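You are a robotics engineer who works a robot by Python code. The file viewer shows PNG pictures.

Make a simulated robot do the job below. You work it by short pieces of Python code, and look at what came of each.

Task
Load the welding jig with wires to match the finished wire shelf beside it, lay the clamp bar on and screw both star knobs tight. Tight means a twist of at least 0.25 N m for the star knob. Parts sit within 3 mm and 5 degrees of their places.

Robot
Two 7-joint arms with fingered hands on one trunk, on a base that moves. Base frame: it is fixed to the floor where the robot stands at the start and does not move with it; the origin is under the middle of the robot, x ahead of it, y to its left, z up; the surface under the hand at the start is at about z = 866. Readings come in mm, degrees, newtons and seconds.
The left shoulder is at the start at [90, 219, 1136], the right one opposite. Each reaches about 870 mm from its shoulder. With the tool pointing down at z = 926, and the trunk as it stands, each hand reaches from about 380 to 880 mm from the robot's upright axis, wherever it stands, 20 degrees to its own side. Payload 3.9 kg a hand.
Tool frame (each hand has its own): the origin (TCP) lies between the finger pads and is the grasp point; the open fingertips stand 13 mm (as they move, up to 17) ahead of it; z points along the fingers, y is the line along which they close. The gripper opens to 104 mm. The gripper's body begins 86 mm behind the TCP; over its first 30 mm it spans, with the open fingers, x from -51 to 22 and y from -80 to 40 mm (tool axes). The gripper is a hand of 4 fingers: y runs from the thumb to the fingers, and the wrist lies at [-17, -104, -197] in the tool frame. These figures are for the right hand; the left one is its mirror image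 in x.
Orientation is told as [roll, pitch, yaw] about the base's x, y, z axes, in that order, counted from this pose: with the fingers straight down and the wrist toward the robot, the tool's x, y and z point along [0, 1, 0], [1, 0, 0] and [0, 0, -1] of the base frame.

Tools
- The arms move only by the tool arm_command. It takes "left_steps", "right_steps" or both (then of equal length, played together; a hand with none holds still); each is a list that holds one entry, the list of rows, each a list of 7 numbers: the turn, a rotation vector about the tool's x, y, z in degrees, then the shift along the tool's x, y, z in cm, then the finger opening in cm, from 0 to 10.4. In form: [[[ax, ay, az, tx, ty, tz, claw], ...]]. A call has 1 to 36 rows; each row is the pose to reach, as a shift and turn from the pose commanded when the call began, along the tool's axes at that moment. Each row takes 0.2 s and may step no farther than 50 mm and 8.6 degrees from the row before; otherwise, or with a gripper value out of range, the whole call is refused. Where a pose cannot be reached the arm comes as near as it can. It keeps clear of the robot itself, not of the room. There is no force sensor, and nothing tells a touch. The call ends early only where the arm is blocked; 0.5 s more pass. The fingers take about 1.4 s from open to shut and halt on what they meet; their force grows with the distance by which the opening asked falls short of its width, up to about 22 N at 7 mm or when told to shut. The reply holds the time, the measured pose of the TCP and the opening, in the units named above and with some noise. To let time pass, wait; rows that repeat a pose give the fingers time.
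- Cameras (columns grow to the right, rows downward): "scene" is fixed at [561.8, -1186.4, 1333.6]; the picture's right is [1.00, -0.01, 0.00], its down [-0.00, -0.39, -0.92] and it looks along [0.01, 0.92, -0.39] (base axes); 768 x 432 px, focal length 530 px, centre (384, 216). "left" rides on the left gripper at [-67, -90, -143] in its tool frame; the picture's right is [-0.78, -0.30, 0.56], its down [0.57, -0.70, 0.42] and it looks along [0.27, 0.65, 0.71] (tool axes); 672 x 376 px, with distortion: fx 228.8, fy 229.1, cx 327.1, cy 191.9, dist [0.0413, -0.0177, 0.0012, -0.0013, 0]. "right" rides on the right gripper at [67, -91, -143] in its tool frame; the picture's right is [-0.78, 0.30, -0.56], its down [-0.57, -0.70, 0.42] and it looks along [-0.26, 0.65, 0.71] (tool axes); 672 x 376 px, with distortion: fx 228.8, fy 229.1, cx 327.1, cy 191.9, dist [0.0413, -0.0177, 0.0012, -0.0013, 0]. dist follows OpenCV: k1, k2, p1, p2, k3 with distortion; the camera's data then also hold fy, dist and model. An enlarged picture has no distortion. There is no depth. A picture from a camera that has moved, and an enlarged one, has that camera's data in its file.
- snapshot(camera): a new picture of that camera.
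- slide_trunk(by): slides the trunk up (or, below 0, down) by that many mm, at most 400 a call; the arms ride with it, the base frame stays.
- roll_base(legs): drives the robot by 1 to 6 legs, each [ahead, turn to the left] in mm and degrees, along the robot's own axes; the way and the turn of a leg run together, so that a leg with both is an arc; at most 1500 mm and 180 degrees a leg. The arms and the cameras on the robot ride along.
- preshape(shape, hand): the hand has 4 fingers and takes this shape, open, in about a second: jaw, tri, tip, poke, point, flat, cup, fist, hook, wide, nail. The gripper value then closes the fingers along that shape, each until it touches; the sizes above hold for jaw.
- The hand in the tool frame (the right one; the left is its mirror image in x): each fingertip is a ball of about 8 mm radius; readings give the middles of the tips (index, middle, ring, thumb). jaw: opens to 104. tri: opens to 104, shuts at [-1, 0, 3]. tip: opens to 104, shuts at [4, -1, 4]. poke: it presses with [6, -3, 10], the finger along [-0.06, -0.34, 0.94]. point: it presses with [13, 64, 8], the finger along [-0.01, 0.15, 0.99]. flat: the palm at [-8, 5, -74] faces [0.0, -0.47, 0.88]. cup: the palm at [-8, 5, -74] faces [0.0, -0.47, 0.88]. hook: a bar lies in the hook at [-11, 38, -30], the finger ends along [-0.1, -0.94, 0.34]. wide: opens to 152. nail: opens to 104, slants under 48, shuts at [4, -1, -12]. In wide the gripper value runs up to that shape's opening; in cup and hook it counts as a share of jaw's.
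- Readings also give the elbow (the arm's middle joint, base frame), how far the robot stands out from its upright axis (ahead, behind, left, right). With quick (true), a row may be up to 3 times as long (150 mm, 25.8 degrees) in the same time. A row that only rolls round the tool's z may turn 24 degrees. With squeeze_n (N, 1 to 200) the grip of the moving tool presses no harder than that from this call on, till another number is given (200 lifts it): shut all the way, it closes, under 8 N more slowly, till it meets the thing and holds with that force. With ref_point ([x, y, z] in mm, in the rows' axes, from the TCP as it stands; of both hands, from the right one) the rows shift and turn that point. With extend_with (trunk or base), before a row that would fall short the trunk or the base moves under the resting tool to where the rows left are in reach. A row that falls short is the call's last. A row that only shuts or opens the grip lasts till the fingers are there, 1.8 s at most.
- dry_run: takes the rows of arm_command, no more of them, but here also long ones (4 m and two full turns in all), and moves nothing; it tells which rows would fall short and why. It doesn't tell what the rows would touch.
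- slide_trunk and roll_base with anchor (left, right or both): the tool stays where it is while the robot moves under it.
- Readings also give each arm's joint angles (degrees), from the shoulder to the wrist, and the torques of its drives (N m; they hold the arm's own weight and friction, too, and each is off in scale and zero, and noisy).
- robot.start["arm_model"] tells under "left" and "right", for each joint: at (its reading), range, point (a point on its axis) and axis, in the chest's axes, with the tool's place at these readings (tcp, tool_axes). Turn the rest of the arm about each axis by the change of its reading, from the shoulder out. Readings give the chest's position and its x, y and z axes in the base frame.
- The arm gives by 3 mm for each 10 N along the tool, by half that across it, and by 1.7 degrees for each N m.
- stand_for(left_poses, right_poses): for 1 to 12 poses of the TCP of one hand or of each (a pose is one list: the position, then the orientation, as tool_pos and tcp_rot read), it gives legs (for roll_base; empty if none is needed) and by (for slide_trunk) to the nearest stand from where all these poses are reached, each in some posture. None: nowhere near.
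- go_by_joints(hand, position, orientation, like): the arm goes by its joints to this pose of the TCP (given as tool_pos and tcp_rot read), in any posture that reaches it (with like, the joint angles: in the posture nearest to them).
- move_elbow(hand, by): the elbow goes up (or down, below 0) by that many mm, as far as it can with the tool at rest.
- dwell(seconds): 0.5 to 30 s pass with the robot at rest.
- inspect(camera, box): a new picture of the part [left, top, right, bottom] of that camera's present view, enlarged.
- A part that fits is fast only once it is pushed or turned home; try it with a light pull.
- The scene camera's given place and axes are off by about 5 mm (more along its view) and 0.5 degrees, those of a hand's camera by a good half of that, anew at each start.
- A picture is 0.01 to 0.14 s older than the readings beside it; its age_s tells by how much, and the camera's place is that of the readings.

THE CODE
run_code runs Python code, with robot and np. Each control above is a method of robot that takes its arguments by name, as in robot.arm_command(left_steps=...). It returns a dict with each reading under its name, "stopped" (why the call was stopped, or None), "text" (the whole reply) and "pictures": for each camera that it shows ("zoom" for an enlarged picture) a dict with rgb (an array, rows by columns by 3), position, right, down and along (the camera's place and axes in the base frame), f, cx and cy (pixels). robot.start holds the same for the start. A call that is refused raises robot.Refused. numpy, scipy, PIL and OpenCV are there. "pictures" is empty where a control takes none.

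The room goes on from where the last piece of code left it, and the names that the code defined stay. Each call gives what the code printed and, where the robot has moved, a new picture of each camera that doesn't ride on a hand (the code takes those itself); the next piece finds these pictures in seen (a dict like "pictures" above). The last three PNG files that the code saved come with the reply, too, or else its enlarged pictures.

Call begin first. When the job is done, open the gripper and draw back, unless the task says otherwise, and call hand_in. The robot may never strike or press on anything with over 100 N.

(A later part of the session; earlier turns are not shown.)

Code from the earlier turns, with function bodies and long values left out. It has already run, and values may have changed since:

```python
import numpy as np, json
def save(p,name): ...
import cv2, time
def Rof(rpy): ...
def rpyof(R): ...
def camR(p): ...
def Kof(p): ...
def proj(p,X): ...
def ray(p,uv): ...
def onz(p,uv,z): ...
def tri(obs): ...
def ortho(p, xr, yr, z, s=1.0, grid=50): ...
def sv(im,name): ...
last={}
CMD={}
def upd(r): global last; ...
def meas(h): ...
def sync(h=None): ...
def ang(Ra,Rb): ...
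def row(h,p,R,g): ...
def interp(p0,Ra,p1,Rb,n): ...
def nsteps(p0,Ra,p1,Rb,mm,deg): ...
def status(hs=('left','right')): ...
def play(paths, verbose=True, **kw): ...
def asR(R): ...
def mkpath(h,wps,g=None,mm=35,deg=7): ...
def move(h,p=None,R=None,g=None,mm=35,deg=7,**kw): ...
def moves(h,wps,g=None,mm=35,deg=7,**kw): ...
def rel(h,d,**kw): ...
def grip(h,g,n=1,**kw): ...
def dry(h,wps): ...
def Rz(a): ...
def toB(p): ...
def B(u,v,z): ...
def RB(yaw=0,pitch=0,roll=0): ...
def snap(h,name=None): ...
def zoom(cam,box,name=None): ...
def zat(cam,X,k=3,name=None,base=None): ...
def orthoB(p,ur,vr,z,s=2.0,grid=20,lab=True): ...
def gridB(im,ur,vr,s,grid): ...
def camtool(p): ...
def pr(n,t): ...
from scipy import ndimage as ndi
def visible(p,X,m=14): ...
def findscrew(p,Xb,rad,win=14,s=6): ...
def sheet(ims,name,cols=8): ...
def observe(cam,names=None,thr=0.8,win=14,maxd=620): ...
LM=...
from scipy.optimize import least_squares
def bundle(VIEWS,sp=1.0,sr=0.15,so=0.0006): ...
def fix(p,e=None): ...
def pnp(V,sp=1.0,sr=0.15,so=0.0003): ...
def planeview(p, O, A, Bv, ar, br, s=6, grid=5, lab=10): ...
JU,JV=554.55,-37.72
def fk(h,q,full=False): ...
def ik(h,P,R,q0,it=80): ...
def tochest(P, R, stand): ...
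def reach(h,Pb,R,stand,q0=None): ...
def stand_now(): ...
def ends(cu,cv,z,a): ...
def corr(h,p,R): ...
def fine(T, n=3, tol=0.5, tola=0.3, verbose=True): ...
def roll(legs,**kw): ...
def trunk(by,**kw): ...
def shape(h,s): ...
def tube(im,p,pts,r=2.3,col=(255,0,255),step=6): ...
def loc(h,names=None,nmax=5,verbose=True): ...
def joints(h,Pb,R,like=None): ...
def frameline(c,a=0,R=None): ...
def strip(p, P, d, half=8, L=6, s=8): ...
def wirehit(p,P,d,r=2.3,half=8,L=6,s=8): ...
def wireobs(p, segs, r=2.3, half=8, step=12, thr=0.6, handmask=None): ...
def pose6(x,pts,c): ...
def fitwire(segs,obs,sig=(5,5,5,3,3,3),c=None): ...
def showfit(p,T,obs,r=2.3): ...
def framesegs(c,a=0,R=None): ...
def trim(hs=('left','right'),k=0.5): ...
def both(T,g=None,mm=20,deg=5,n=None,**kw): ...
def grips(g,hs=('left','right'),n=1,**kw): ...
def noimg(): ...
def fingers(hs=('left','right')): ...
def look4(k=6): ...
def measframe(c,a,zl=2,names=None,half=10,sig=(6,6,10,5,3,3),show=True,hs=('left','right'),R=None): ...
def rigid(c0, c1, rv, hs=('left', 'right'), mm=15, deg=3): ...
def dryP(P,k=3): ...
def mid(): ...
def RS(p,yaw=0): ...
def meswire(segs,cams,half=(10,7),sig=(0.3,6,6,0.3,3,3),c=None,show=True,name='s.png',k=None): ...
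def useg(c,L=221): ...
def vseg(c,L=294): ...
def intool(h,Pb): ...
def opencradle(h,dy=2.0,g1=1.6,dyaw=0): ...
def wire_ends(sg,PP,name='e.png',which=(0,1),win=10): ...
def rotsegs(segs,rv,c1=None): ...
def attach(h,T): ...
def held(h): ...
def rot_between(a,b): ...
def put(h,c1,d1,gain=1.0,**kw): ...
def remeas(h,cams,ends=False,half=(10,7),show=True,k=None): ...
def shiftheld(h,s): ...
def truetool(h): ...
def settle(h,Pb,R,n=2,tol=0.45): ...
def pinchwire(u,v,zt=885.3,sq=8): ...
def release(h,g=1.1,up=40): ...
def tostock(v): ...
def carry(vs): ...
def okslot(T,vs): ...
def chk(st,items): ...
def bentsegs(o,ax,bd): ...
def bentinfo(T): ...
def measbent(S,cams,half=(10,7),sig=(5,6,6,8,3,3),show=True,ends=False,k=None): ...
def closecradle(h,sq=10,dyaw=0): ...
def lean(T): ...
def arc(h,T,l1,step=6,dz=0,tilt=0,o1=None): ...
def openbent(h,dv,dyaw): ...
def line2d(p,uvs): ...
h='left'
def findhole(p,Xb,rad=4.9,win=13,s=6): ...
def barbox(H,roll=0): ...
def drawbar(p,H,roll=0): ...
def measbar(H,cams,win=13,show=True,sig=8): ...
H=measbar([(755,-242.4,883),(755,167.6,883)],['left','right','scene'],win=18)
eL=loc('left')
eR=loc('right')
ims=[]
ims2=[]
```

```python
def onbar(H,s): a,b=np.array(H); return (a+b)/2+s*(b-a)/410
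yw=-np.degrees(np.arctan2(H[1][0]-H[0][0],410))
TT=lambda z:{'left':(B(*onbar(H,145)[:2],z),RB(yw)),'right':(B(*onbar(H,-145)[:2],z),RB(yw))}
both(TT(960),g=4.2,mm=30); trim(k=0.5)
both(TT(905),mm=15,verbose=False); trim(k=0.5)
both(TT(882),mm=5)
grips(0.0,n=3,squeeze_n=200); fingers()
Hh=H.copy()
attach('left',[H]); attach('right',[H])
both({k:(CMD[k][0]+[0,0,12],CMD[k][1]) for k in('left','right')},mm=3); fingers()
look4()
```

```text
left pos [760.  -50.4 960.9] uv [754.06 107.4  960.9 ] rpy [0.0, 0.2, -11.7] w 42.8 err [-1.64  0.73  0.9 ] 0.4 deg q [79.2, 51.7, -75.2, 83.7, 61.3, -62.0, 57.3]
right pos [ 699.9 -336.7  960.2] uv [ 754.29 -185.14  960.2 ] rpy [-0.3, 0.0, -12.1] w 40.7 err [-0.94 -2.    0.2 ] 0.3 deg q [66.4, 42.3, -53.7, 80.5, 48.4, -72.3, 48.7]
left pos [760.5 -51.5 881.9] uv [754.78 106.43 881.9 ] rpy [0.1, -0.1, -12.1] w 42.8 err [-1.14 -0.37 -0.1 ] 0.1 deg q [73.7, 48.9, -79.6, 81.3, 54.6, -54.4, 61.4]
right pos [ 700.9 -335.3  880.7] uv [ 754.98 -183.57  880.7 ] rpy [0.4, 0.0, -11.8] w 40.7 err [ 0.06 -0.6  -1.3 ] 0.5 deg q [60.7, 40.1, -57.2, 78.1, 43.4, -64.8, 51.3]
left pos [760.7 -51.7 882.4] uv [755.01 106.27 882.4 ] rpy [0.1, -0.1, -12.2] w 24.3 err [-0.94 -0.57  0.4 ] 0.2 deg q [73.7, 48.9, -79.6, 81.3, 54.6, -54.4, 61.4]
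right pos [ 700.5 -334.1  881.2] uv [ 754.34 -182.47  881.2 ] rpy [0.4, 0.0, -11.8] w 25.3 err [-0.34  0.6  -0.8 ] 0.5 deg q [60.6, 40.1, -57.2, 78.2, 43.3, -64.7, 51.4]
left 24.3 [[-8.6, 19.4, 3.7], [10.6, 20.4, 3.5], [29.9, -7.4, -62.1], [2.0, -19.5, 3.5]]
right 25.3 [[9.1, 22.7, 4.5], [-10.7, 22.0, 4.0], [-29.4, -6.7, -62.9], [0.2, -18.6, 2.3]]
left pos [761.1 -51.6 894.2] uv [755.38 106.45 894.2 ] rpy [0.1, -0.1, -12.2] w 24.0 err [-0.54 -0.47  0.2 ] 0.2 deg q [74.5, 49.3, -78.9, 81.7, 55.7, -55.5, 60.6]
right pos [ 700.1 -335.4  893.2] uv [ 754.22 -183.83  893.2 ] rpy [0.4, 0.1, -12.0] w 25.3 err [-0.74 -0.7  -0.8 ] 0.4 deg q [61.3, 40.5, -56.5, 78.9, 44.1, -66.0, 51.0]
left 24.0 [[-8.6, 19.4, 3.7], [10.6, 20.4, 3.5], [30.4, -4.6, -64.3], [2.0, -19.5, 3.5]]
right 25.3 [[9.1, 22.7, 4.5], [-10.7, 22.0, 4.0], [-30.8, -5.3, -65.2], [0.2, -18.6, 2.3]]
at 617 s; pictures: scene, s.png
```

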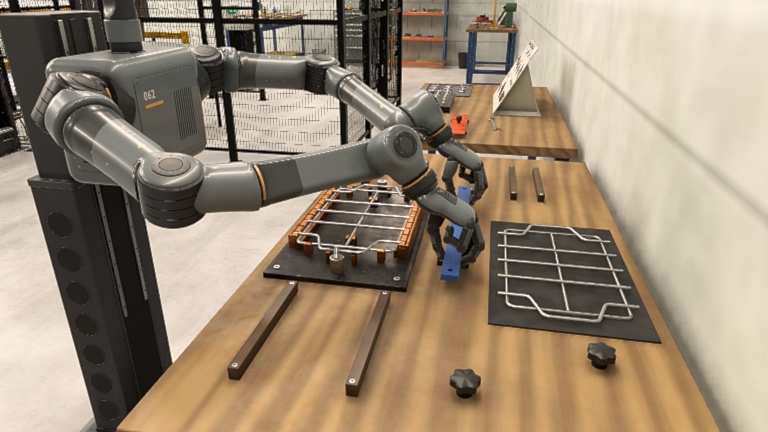

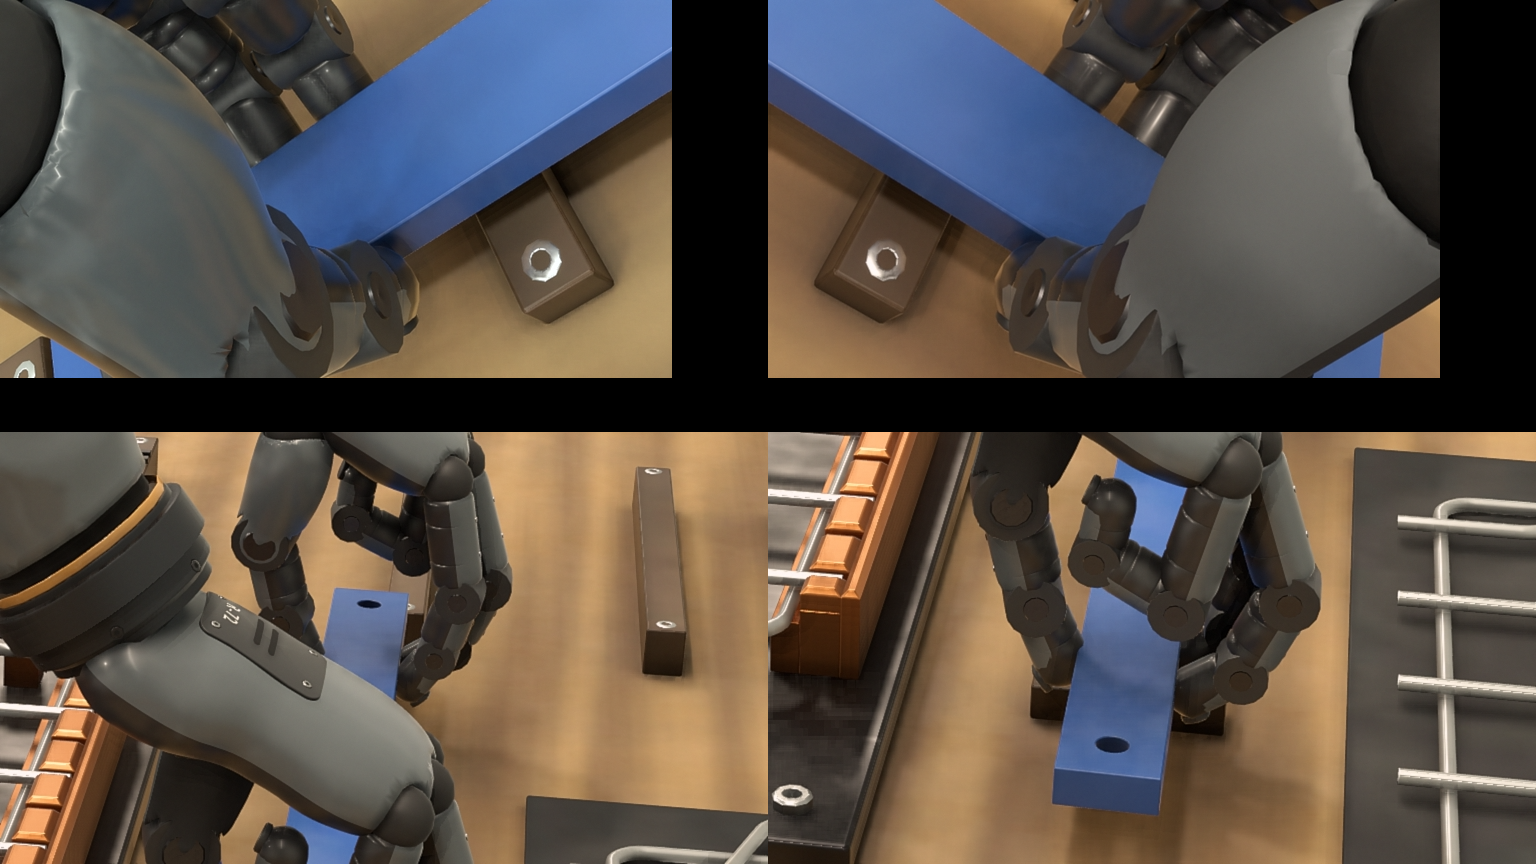

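```python
src='''
def edgehit(p,P,d,kind,sgn_pt,half=5):
    o=strip(p,P,d,half,3,8)
    if o is None: return None
    t,I,n=o; pr=np.median(I,0); sg=np.sign((sgn_pt-P)@n)
    if kind=='sil':
        F=(pr[:,2]-pr[:,0])/(pr[:,2]+pr[:,0]+20); G=ndi.gaussian_filter1d(F,2.5,order=1)*sg; i=G[8:-8].argmax()+8
        a,b=F[min(len(t)-1,max(0,i+int(8*sg)))],F[min(len(t)-1,max(0,i-int(8*sg)))]
        if a<0.15 or a-b<0.15: return None
    else:
        F=np.log(pr[:,2]+10); bl=(pr[:,2]-pr[:,0])/(pr[:,2]+pr[:,0]+20)
        if bl[8:-8].min()<0.12: return None
        G=ndi.gaussian_filter1d(F,2.5,order=1)*sg; i=G[8:-8].argmax()+8
        if G[i]<0.012: return None
    return P+t[i]*n
def baredges(p,Bx,pm,half):
    obs=[]; T,Bo=Bx; cen=B(*T.mean(0)); cam=p['position']; nrm=np.cross(T[1]-T[0],T[3]-T[0]); 
    for k in range(4):
        a,b=T[k],T[(k+1)%4]; out=(a+b)/2-T.mean(0); out/=np.linalg.norm(out); facing=(toB(cam)-(a+b)/2)@out>3
        L=np.linalg.norm(b-a); d=B(*(b-a))/L
        for lv,kind in ([(0,'in'),(1,'sil')] if facing else [(0,'sil')]):
            A,Bb=Bx[lv][k],Bx[lv][(k+1)%4]
            for fr in np.linspace(5/L,1-5/L,max(4,int(L/12))):
                P=B(*(A+fr*(Bb-A)))
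                ins=P-B(*out)*10+(np.array([0,0,12.]) if lv else 0)
                q=edgehit(p,P,d,kind,ins,half)
                if q is not None: w=q-cam; obs.append((lv*4+k,fr,cam,w/np.linalg.norm(w),1,q,p))
    return obs
def fitbar(H,cams=('left','right','scene'),roll=0,show=True):
    H=np.array(H,float); c=H.mean(0); PP=[]
    for cam in cams:
        if cam=='scene':
            PP+=[(fix(zat('scene',B(*H[k]),6)),None) for k in(0,1)]; continue
        e=loc(cam,nmax=4,verbose=False); t=toB(meas(cam)[0]); sg=1 if cam=='left' else -1; pm=fix(snap(cam),e)
        PP.append((fix(zat(cam,B(t[0],t[1]-sg*75,t[2]),2.2),e),pm)); PP.append((fix(zat(cam,B(t[0],t[1]+sg*70,t[2]),5),e),pm))
    Bx0=barbox(H,roll); segs=np.array([(Bx0[l][k],Bx0[l][(k+1)%4]) for l in(0,1) for k in range(4)]); Bx=Bx0
    for half in (6,4,3):
        obs=sum([baredges(P,Bx,pm,half) for P,pm in PP],[])
        x,r,T=fitwire(segs,obs,(5,5,5,2,6,2),c); Bx=pose6(x,Bx0.reshape(-1,3),c).reshape(Bx0.shape)
    Hn=pose6(x,H,c); print('holes',Hn[0],Hn[1],'roll(v) %.1f'%(x[4]+roll),'n',[sum(o[6] is P for o in obs) for P,_ in PP],'med %.2f in %.2f'%(np.median(abs(r)),(abs(r)<0.6).mean()))
    for P,pm in PP:
        if pm is None:
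            for k in(0,1):
                uv=proj(P,B(*Hn[k]))
                if abs(uv[0]-384)<60 and abs(uv[1]-216)<60:
                    u2,sc,vis=findhole(P,Hn[k],win=11)
                    if sc>0.8: print(' scene hole',k,toB(onz(P,u2,Hn[k][2])))
    if show:
        ims=[]
        for P,pm in PP:
            im=P['rgb'].copy()
            for sgm in T: tube(im,P,sgm,0,step=7)
            for o in obs:
                if o[6] is P: uv=proj(P,o[5]); cv2.circle(im,(int(uv[0]),int(uv[1])),2,(0,255,0),-1)
            ims.append(cv2.resize(im,(560,315)))
        sheet(ims,'s.png',2)
    return Hn,x[4]+roll
'''
open('h19.py','w').write(src); exec(src)
c=(held('left')[0].mean(0)+held('right')[0].mean(0))/2
play(rigid(c,[c[0],c[1],950],[0,0,0],mm=12))
P=rigid([c[0],c[1],950],[JU,JV,950],[0,0,-yw],mm=18); t=dryP(P); print(t[:30])
if t.startswith('every'):
    play(P); play(rigid([JU,JV,950],[JU,JV,940],[0,0,0],mm=4)); fingers()
    H,rl=fitbar([(JU,JV-205,940),(JU,JV+205,940)])
```

```text
left pos [761.4 -51.4 948.9] uv [755.64 106.71 948.9 ] rpy [0.1, -0.1, -12.2] w 23.9 err [-0.24 -0.27 -0.36] 0.2 deg q [78.2, 51.4, -75.6, 83.7, 59.9, -60.7, 57.7]
right pos [ 700.1 -335.3  948.5] uv [ 754.19 -183.73  948.5 ] rpy [0.4, 0.1, -11.9] w 25.3 err [-0.74 -0.6  -0.76] 0.5 deg q [64.9, 42.0, -53.4, 80.7, 47.5, -71.4, 49.0]
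every row is in reach
left fin
left pos [564.5 -10.2 947.6] uv [554.47 106.42 947.6 ] rpy [0.1, -0.1, -12.2] w 23.2 err [-0.25 -0.83 -1.66] 0.3 deg q [69.9, 78.8, -73.6, 134.3, 50.3, -70.0, 81.1]
right pos [ 504.1 -294.2  948.6] uv [ 553.93 -183.93  948.6 ] rpy [0.4, 0.1, -11.9] w 25.2 err [-0.85 -1.05 -0.66] 0.4 deg q [46.4, 64.9, -47.4, 131.8, 44.2, -84.2, 70.7]
left pos [565.2  -9.6 937.9] uv [555.03 107.15 937.9 ] rpy [0.0, -0.1, -11.8] w 23.1 err [ 0.45 -0.23 -1.36] 0.1 deg q [68.9, 78.0, -74.3, 133.9, 48.6, -69.9, 82.1]
right pos [ 504.9 -293.5  938.4] uv [ 554.57 -183.08  938.4 ] rpy [0.3, 0.1, -11.9] w 25.2 err [-0.05 -0.35 -0.86] 0.3 deg q [45.5, 64.6, -48.3, 131.4, 42.6, -83.2, 70.8]
left 23.1 [[-8.6, 19.4, 3.7], [10.6, 20.4, 3.5], [30.4, -4.6, -64.3], [0.0, -19.3, 2.7]]
right 25.2 [[9.0, 21.0, 3.3], [-11.6, 20.7, 3.9], [-30.8, -5.3, -65.2], [0.0, -19.4, 2.7]]
holes [ 554.67 -243.19  939.94] [554.55 166.81 939.49] roll(v) -0.7 n [37, 5, 37, 6, 27, 19] med 0.12 in 0.95
 scene hole 0 [ 554.83 -243.35  939.94]
 scene hole 1 [554.55 166.48 939.49]
at 623 s; pictures: scene, s.png
```

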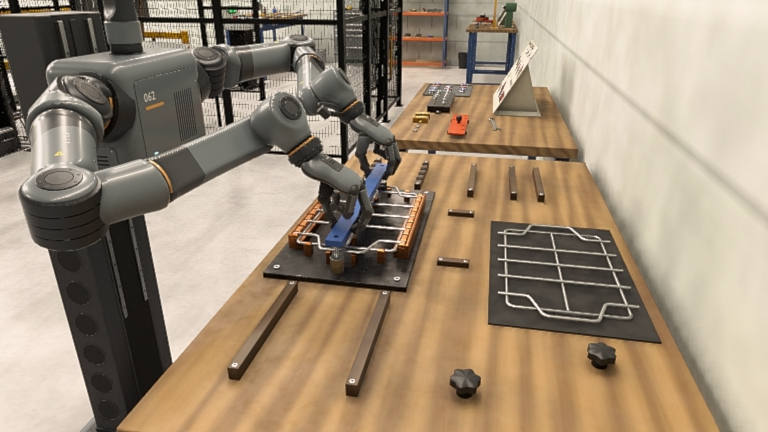

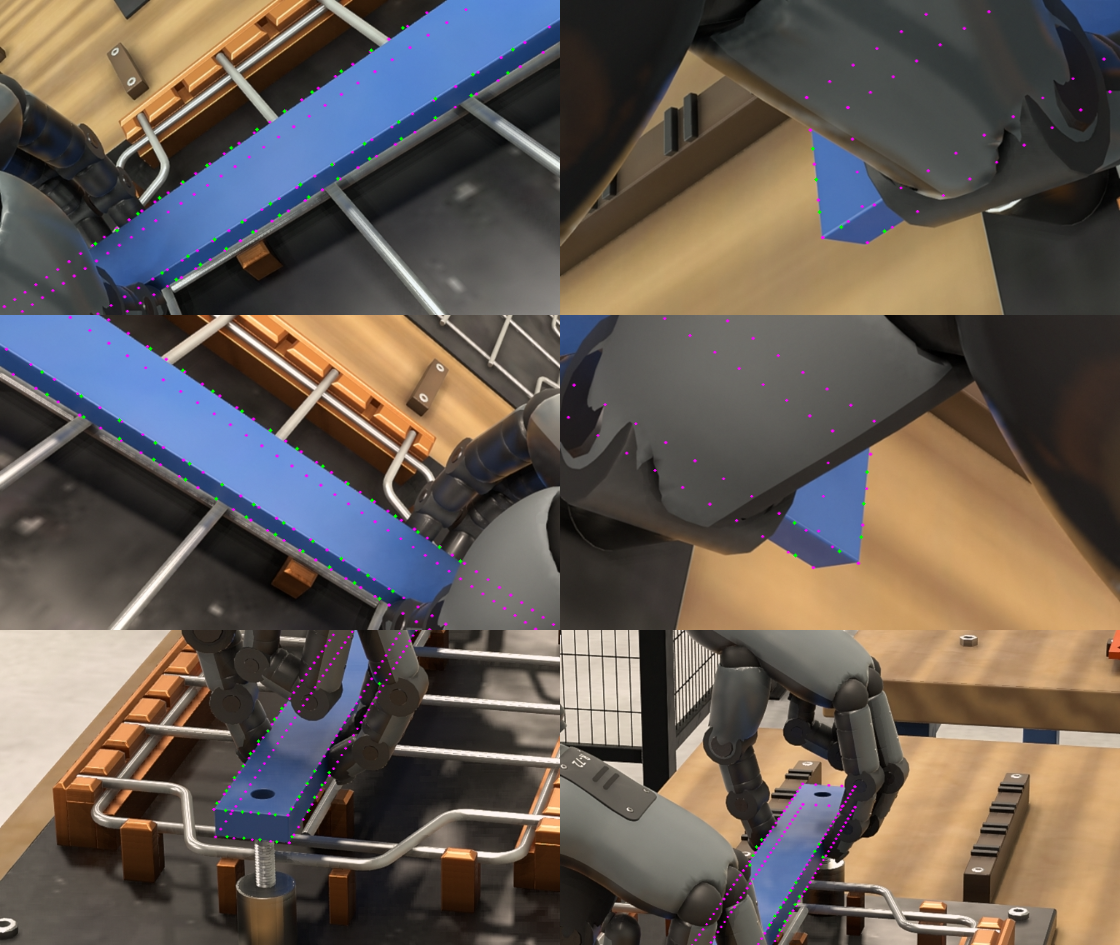

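```python
import inspect as _i
status()
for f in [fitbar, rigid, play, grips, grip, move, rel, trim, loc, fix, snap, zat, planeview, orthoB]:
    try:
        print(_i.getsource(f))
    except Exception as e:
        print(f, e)
```

```text
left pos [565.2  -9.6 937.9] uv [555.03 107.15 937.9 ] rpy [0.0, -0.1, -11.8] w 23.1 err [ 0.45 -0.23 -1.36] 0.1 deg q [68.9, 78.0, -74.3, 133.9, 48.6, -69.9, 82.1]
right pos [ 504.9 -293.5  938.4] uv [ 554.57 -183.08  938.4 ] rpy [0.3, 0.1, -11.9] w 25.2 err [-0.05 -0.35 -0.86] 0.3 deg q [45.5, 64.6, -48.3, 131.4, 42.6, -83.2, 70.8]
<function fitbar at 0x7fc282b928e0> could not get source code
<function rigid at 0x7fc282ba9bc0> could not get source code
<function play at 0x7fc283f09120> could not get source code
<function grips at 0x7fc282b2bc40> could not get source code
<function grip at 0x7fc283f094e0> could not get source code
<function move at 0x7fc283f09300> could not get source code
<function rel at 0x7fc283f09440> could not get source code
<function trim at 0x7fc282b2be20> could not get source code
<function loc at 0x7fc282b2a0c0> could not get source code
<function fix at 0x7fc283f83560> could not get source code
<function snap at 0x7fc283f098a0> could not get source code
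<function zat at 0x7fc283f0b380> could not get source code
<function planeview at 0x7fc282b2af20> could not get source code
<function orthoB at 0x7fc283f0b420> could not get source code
at 623 s; pictures: none, as the robot has not moved
```

```python
print(H, rl)
play(rigid(H.mean(0),[JU+0.2,JV,934.5],[0,0,0],mm=2.5))
Hp=H+np.array([JU+0.2,JV,934.5])-H.mean(0)
H,rl=fitbar(Hp)
```

```text
[[ 554.67 -243.19  939.94]
 [ 554.55  166.81  939.49]] -0.7083118793082396
left pos [565.7  -9.4 933.2] uv [555.48 107.45 933.2 ] rpy [0.0, -0.1, -11.8] w 23.1 err [ 0.71 -0.46 -0.84] 0.1 deg q [69.3, 78.2, -75.8, 133.8, 47.8, -69.0, 82.6]
right pos [ 504.  -293.2  932.8] uv [ 553.63 -182.97  932.8 ] rpy [0.3, 0.1, -11.9] w 25.2 err [-1.19 -0.48 -1.24] 0.3 deg q [45.0, 64.4, -48.9, 131.3, 41.7, -82.8, 71.0]
holes [ 554.11 -242.52  934.91] [554.14 167.48 934.67] roll(v) -0.5 n [37, 5, 37, 6, 25, 22] med 0.12 in 0.94
 scene hole 0 [ 554.27 -242.36  934.91]
 scene hole 1 [554.3  167.98 934.67]
at 624 s; pictures: scene, s.png
```

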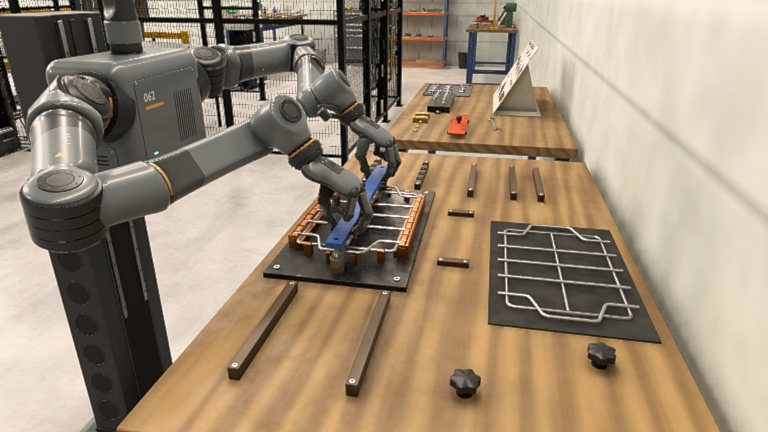

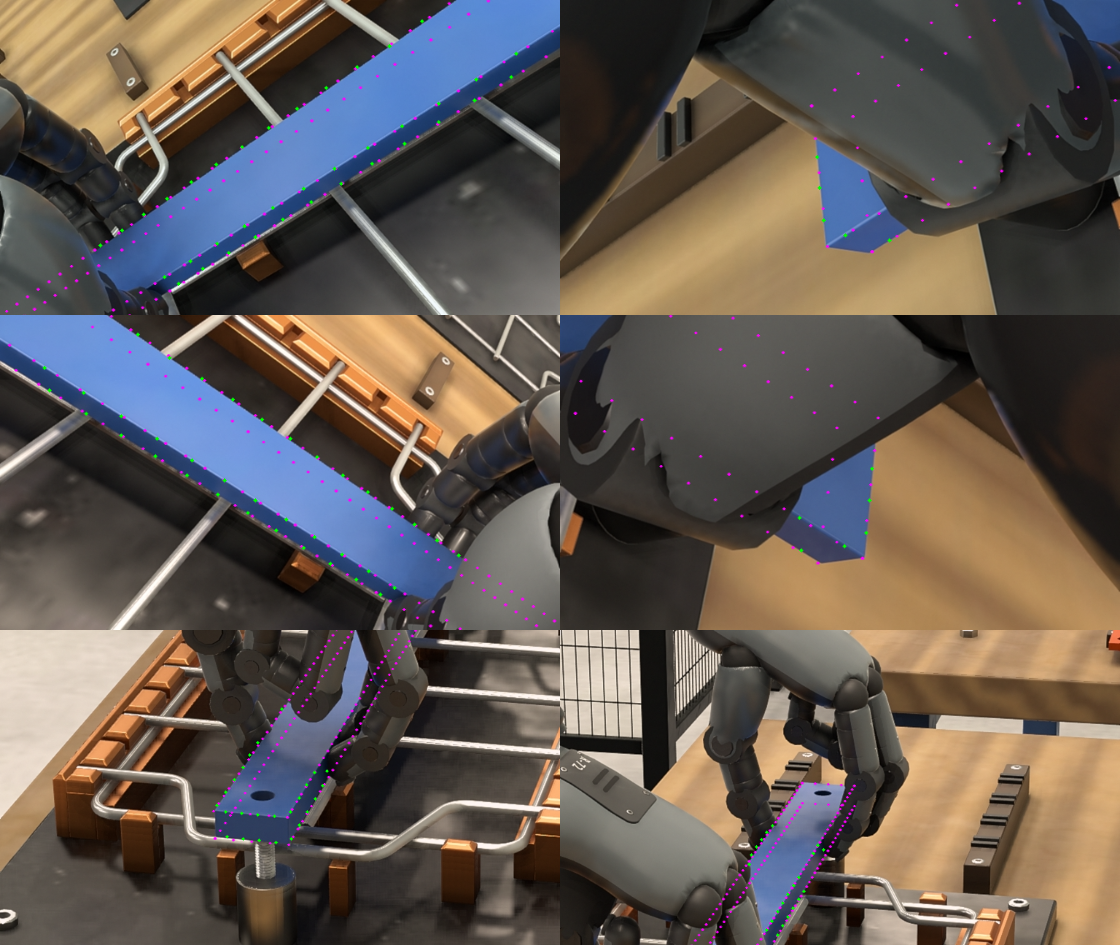

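```python
tgt=np.array([JU+0.1,JV,927.0])
play(rigid(H.mean(0),tgt,[0,0,0],mm=1.6))
Hp=H+tgt-H.mean(0)
H,rl=fitbar(Hp)
```

```text
left pos [565.7  -8.2 925.2] uv [555.23 108.63 925.2 ] rpy [0.0, -0.1, -11.8] w 23.1 err [ 0.23  1.05 -1.06] 0.1 deg q [68.4, 77.6, -76.3, 133.4, 46.4, -68.6, 83.0]
right pos [ 505.7 -293.4  925.2] uv [ 555.33 -182.82  925.2 ] rpy [0.4, 0.2, -11.8] w 25.2 err [ 0.03 -0.38 -1.06] 0.5 deg q [44.4, 64.1, -49.5, 130.9, 40.5, -82.1, 71.1]
holes [ 554.28 -242.44  927.21] [555.07 167.56 926.38] roll(v) -0.2 n [38, 5, 37, 6, 25, 25] med 0.23 in 0.93
 scene hole 0 [ 554.62 -241.94  927.21]
 scene hole 1 [555.07 167.56 926.38]
at 626 s; pictures: scene, s.png
```

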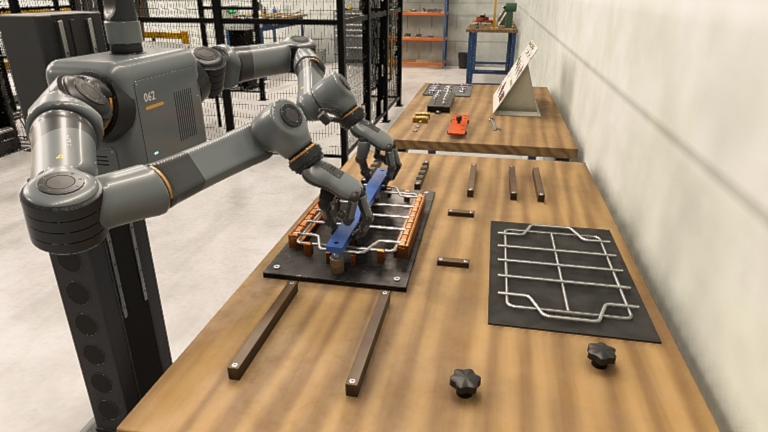

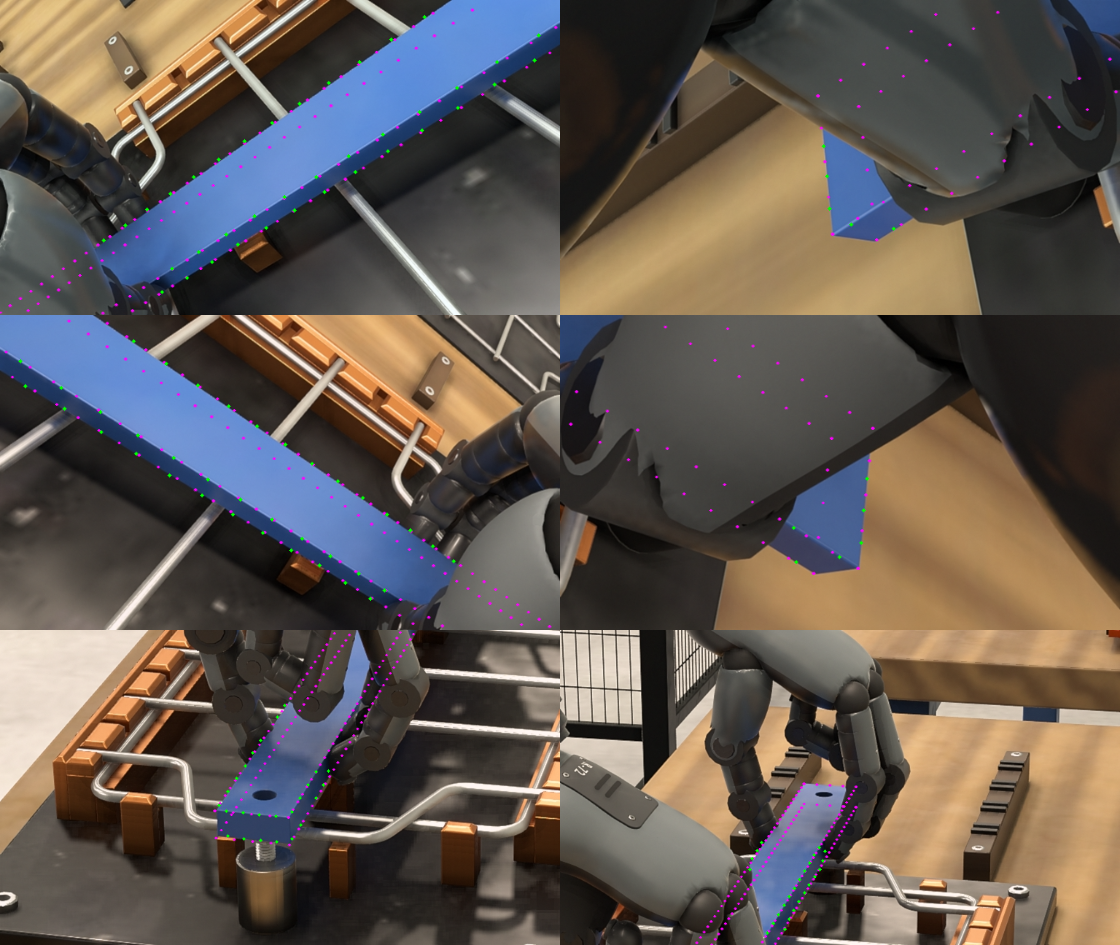

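```python
tgt=np.array([JU+0.2,JV+0.1,914.5])
play(rigid(H.mean(0),tgt,[0.08,0,0],mm=2.0))
Hp=H+tgt-H.mean(0)
H,rl=fitbar(Hp)
print(last['left_joint torques'],last['right_joint torques'])
```

```text
left pos [566.3  -9.2 912.6] uv [556.03 107.77 912.6 ] rpy [0.0, -0.1, -11.8] w 23.2 err [ 0.8   0.24 -1.56] 0.2 deg q [67.1, 76.9, -77.1, 132.9, 44.1, -68.0, 83.7]
right pos [ 504.5 -293.9  912.2] uv [ 554.26 -183.55  912.2 ] rpy [0.3, 0.0, -11.9] w 24.8 err [-1.2  -0.69 -1.56] 0.2 deg q [43.2, 63.6, -50.6, 130.2, 38.6, -81.0, 71.2]
holes [ 555.47 -242.41  914.43] [554.08 167.59 914.12] roll(v) -0.5 n [38, 5, 36, 4, 26, 23] med 0.12 in 0.98
[10.54, 5.04, 9.49, 0.99, -0.98, 0.44, 0.13] [16.52, 2.72, 9.25, 3.06, -1.4, 0.59, 0.23]
at 629 s; pictures: scene, s.png
```

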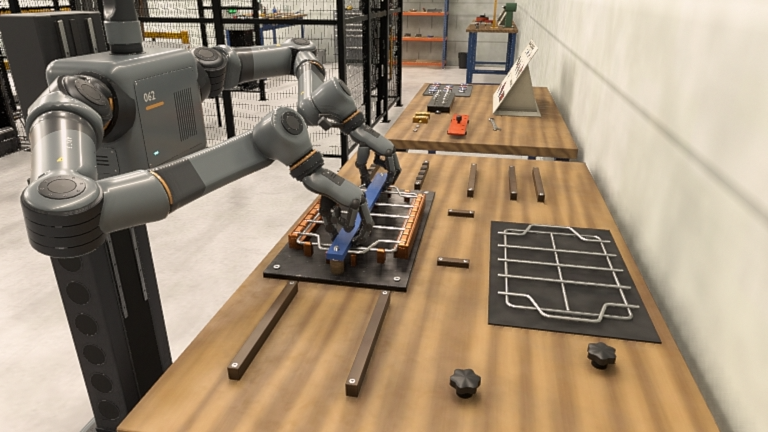

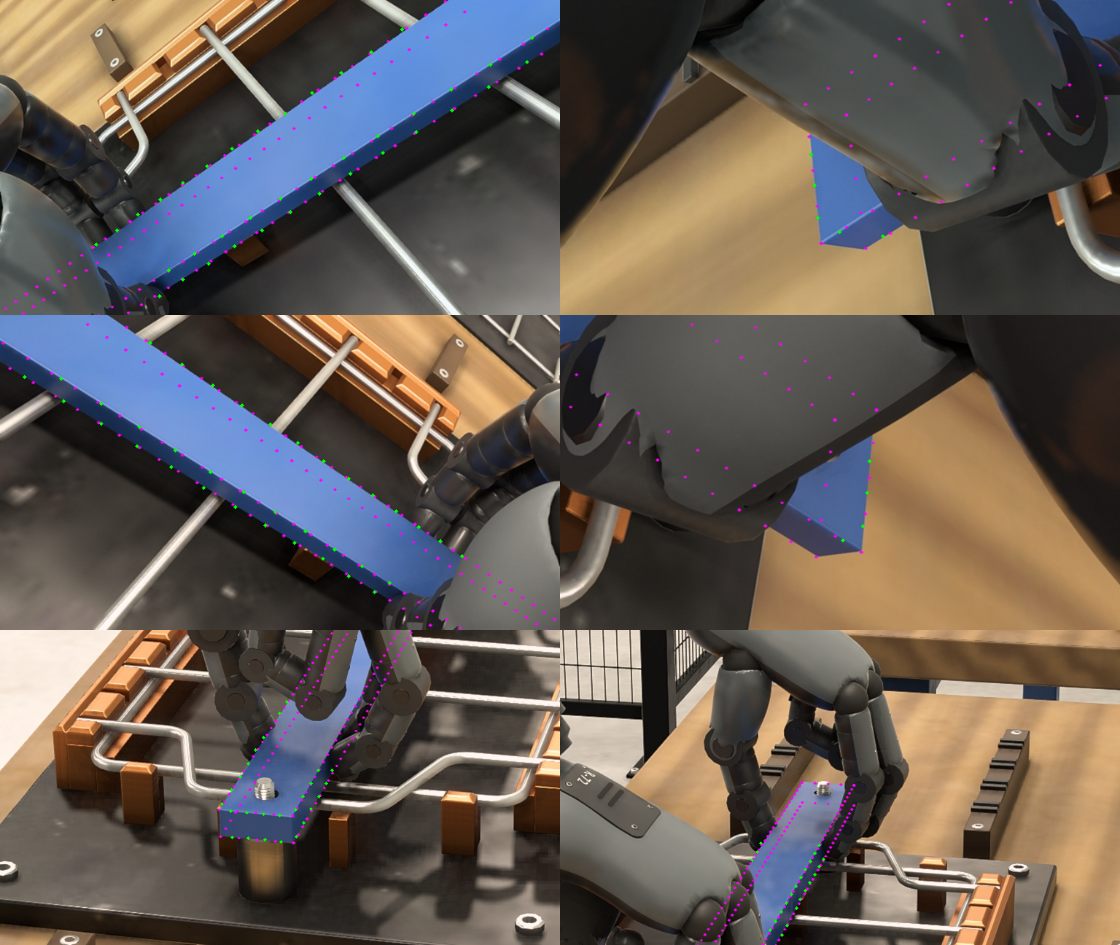

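```python
tgt=np.array([JU+0.2,JV,911.0])
play(rigid(H.mean(0),tgt,[0,0,0],mm=1.2))
Hp=H+tgt-H.mean(0)
H,rl=fitbar(Hp)
print(last['left_joint torques'],last['right_joint torques'])
```

```text
left pos [565.4  -9.4 910. ] uv [555.19 107.39 910.  ] rpy [0.0, -0.2, -11.9] w 23.2 err [-0.01  0.33 -0.89] 0.2 deg q [66.7, 76.6, -77.3, 132.7, 43.5, -67.9, 83.9]
right pos [ 504.6 -293.9  909.7] uv [ 554.36 -183.53  909.7 ] rpy [0.3, 0.0, -11.8] w 24.8 err [-1.01 -0.39 -0.78] 0.2 deg q [42.8, 63.7, -50.8, 130.2, 38.2, -80.6, 71.2]
holes [ 554.69 -242.67  911.14] [554.14 167.33 910.87] roll(v) -0.5 n [38, 5, 37, 5, 26, 27] med 0.13 in 0.95
[10.3, 6.52, 9.16, 1.02, -0.92, 0.19, 0.16] [15.79, 4.21, 9.13, 2.59, -1.45, 0.35, 0.25]
at 629 s; pictures: scene, s.png
```

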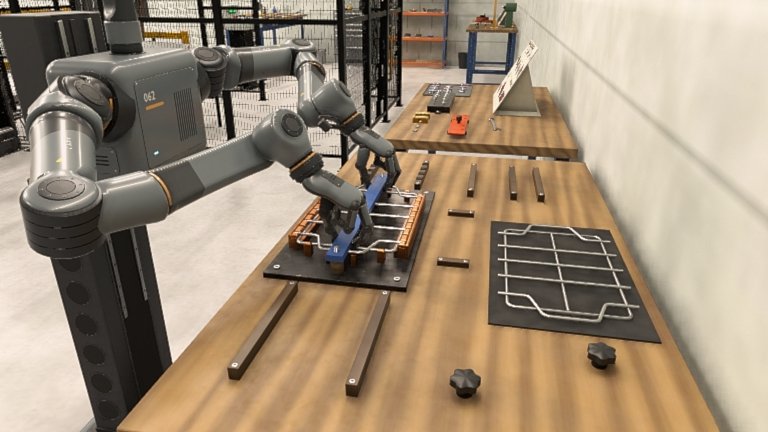

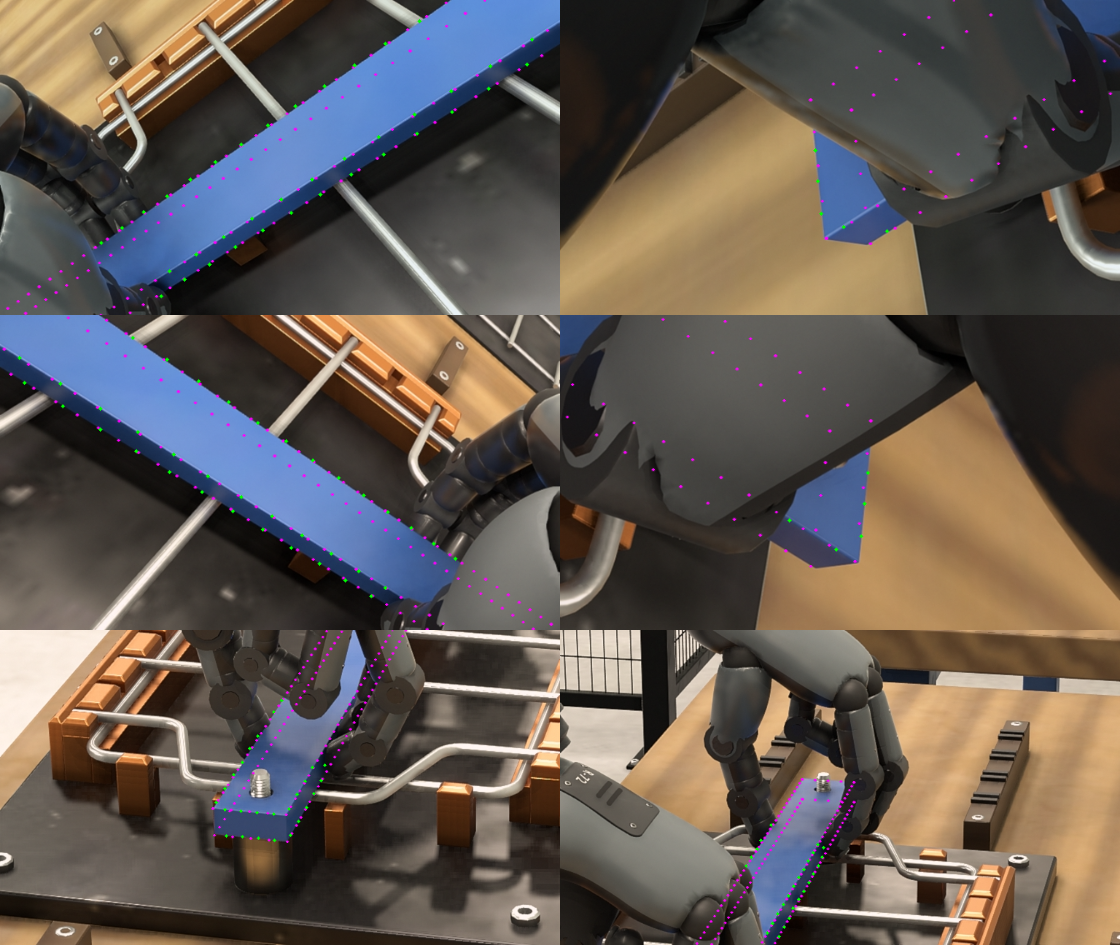

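```python
grips(3.2,n=3,verbose=False); grips(3.9,n=2)
fingers(['left','right'])
both({h:(CMD[h][0]+[0,0,20],CMD[h][1]) for h in CMD},mm=5,verbose=False)
both({h:(CMD[h][0]+[0,0,50],CMD[h][1]) for h in CMD},mm=15)
H,rl=fitbar(H)
```

```text
left pos [565.5  -9.4 909.8] uv [555.29 107.41 909.8 ] rpy [0.1, -0.2, -11.7] w 37.4 err [ 0.09  0.33 -1.09] 0.3 deg q [66.7, 76.5, -77.3, 132.6, 43.5, -68.0, 84.0]
right pos [ 504.7 -293.9  909.4] uv [ 554.46 -183.51  909.4 ] rpy [0.3, 0.0, -12.0] w 38.9 err [-0.91 -0.39 -1.08] 0.2 deg q [42.8, 63.6, -50.9, 130.1, 38.0, -80.6, 71.3]
left 37.4 [[-8.9, 26.9, 4.7], [10.8, 26.4, 4.1], [30.1, -7.3, -54.2], [-0.4, -27.9, 3.3]]
right 38.9 [[9.4, 26.8, 3.9], [-11.8, 26.1, 4.4], [-30.0, -6.7, -54.8], [-0.3, -28.2, 2.6]]
left pos [565.5  -8.1 980.9] uv [555.02 108.68 980.9 ] rpy [0.1, -0.1, -11.7] w 37.4 err [0.09 1.63 0.01] 0.2 deg q [74.7, 80.4, -72.3, 134.7, 56.7, -71.8, 79.8]
right pos [ 505.4 -295.2  980.3] uv [ 555.41 -184.64  980.3 ] rpy [0.3, 0.1, -12.0] w 38.7 err [-0.21 -1.69 -0.18] 0.3 deg q [49.7, 65.5, -44.4, 131.8, 49.3, -87.0, 69.7]
holes [ 554.55 -242.97  911.14] [554.09 167.03 911.07] roll(v) -0.7 n [42, 3, 42, 2, 56, 25] med 0.14 in 0.92
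at 634 s; pictures: scene, s.png
```

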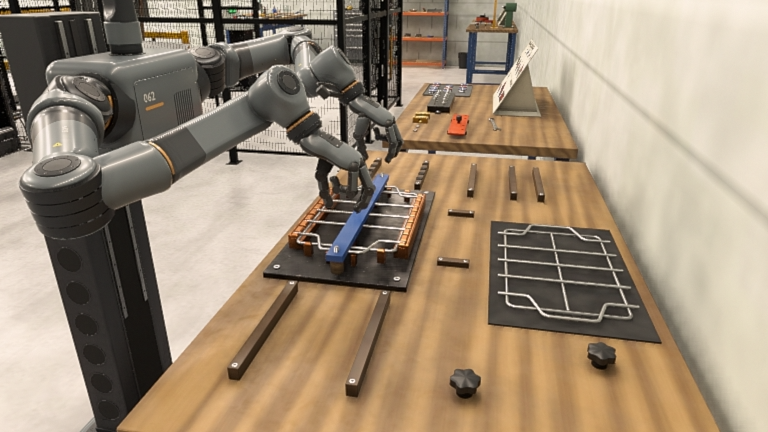

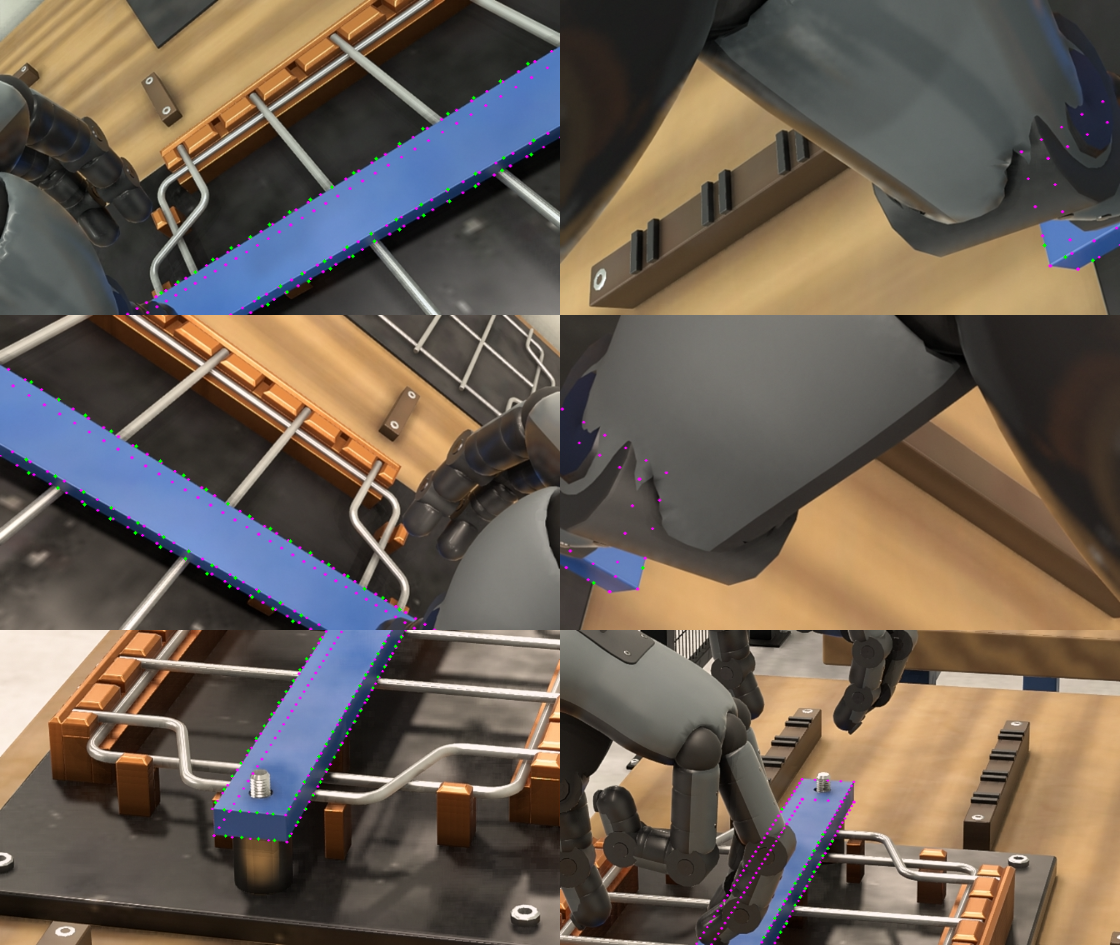

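```python
K1z=fix(zat('scene',B(790,-505,875),10,'k1.png'))
K2z=fix(zat('scene',B(968,-410,875),10,'k2.png'))
print(K1z['position'],toB(K1z['position']),K1z['f'])
print({k:v for k,v in LM.items()})
```

```text
[  562.78 -1185.41  1336.32] [  795.13 -1043.89  1336.32] 5288.2
{'PFR': ((np.float64(664.4765290200977), np.float64(-253.09262606509515), np.float64(874.3014273503811)), 6.0), 'PFL': ((np.float64(664.7804326788148), np.float64(177.28827072278818), np.float64(874.2060751852582)), 6.0), 'PNR': ((np.float64(444.17801682736604), np.float64(-252.81874391527424), np.float64(874.6679763072771)), 6.0), 'PNL': ((np.float64(444.7101048629295), np.float64(177.72416351889734), np.float64(874.0721394569047)), 6.0), 'BRn': ((np.float64(731.4992304669081), np.float64(-158.0891806880925), np.float64(870.9994904113541)), 4.0), 'BRf': ((np.float64(777.5636671590071), np.float64(-158.15485399406074), np.float64(871.0337086148943)), 4.0), 'BLn': ((np.float64(731.5988433435984), np.float64(82.17375763053559), np.float64(871.0651394820719)), 4.0), 'BLf': ((np.float64(777.6435972631674), np.float64(82.11629673856919), np.float64(871.1301789159108)), 4.0), 'SfR': ((np.float64(634.7916862055158), np.float64(229.39185458112652), np.float64(878.8711806943718)), 4.0), 'SnR': ((np.float64(494.72896617880974), np.float64(229.55606491802945), np.float64(878.5614025336425)), 4.0), 'SfL': ((np.float64(635.1117657740458), np.float64(415.43976693933115), np.float64(878.5254799010413)), 4.0), 'SnL': ((494.8, 415.5, 878.8), 4.0), 'C1R': ((np.float64(769.7925469459034), np.float64(209.1843216831922), np.float64(879.0336790015562)), 4.0), 'C1L': ((769.9, 415.2, 878.9), 4.0), 'C2R': ((np.float64(875.0189202014791), np.float64(209.04924777867222), np.float64(878.8718406934989)), 4.0), 'C2L': ((875, 415.1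, 878.9), 4.0), 'C3R': ((np.float64(939.5881134886422), np.float64(208.99085715777278), np.float64(879.4332226166283)), 4.0), 'C3L': ((939.6, 415.1, 878.9), 4.0), 'FfL': ((np.float64(654.2964095639566), np.float64(-310.08182302469544), np.float64(879.1430564913026)), 4.0), 'FnL': ((np.float64(494.1667595927584), np.float64(-309.95195614897534), np.float64(879.1733217345655)), 4.0), 'FfR': ((np.float64(654.506850606702), np.float64(-526.8799058084475), np.float64(878.5294214101367)), 4.0), 'FnR': ((494.2, -526.5, 879), 4.0)}
at 634 s; pictures: k1.png, k2.png
```

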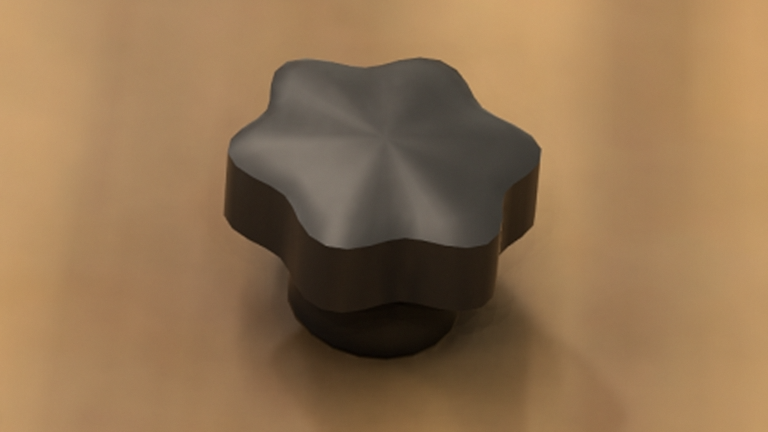

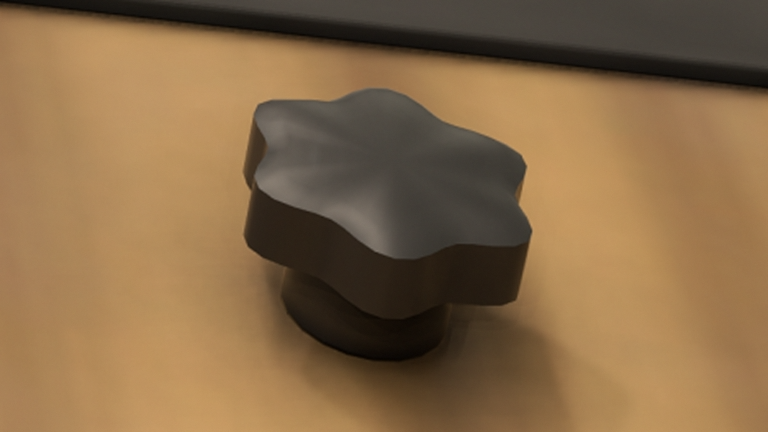

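```python
for p,pts in ((K1z,[(289,300),(300,325),(330,347),(372,357),(410,354),(440,341),(455,318)]),(K2z,[(283,297),(292,320),(320,343),(370,359),(405,358),(435,347),(447,333)])):
    P=np.array([toB(onz(p,uv,859.5)) for uv in pts])
    s=least_squares(lambda x:np.hypot(P[:,0]-x[0],P[:,1]-x[1])-x[2],[P[:,0].mean(),P[:,1].mean()+8,11]); print(s.x,s.fun)
for z in (880,883,885,887):
    print(z,toB(onz(K1z,(386,143),z)),toB(onz(K2z,(389,166),z)))
ims=[orthoB(K1z,(760,820),(-535,-475),884,8,10),orthoB(K2z,(938,998),(-440,-380),884,8,10)]
sheet(ims,'s.png',2)
```

```text
[ 794.62 -498.42   10.78] [-0.15  0.14  0.15 -0.11 -0.15  0.09  0.04]
[ 974.59 -406.08   10.82] [-0.27  0.12  0.32  0.03 -0.36 -0.15  0.32]
880 [ 794.92 -492.87  880.  ] [ 975.92 -400.23  880.  ]
883 [ 794.92 -496.49  883.  ] [ 974.74 -404.46  883.  ]
885 [ 794.92 -498.91  885.  ] [ 973.94 -407.28  885.  ]
887 [ 794.93 -501.32  887.  ] [ 973.15 -410.1   887.  ]
at 634 s; pictures: s.png
```

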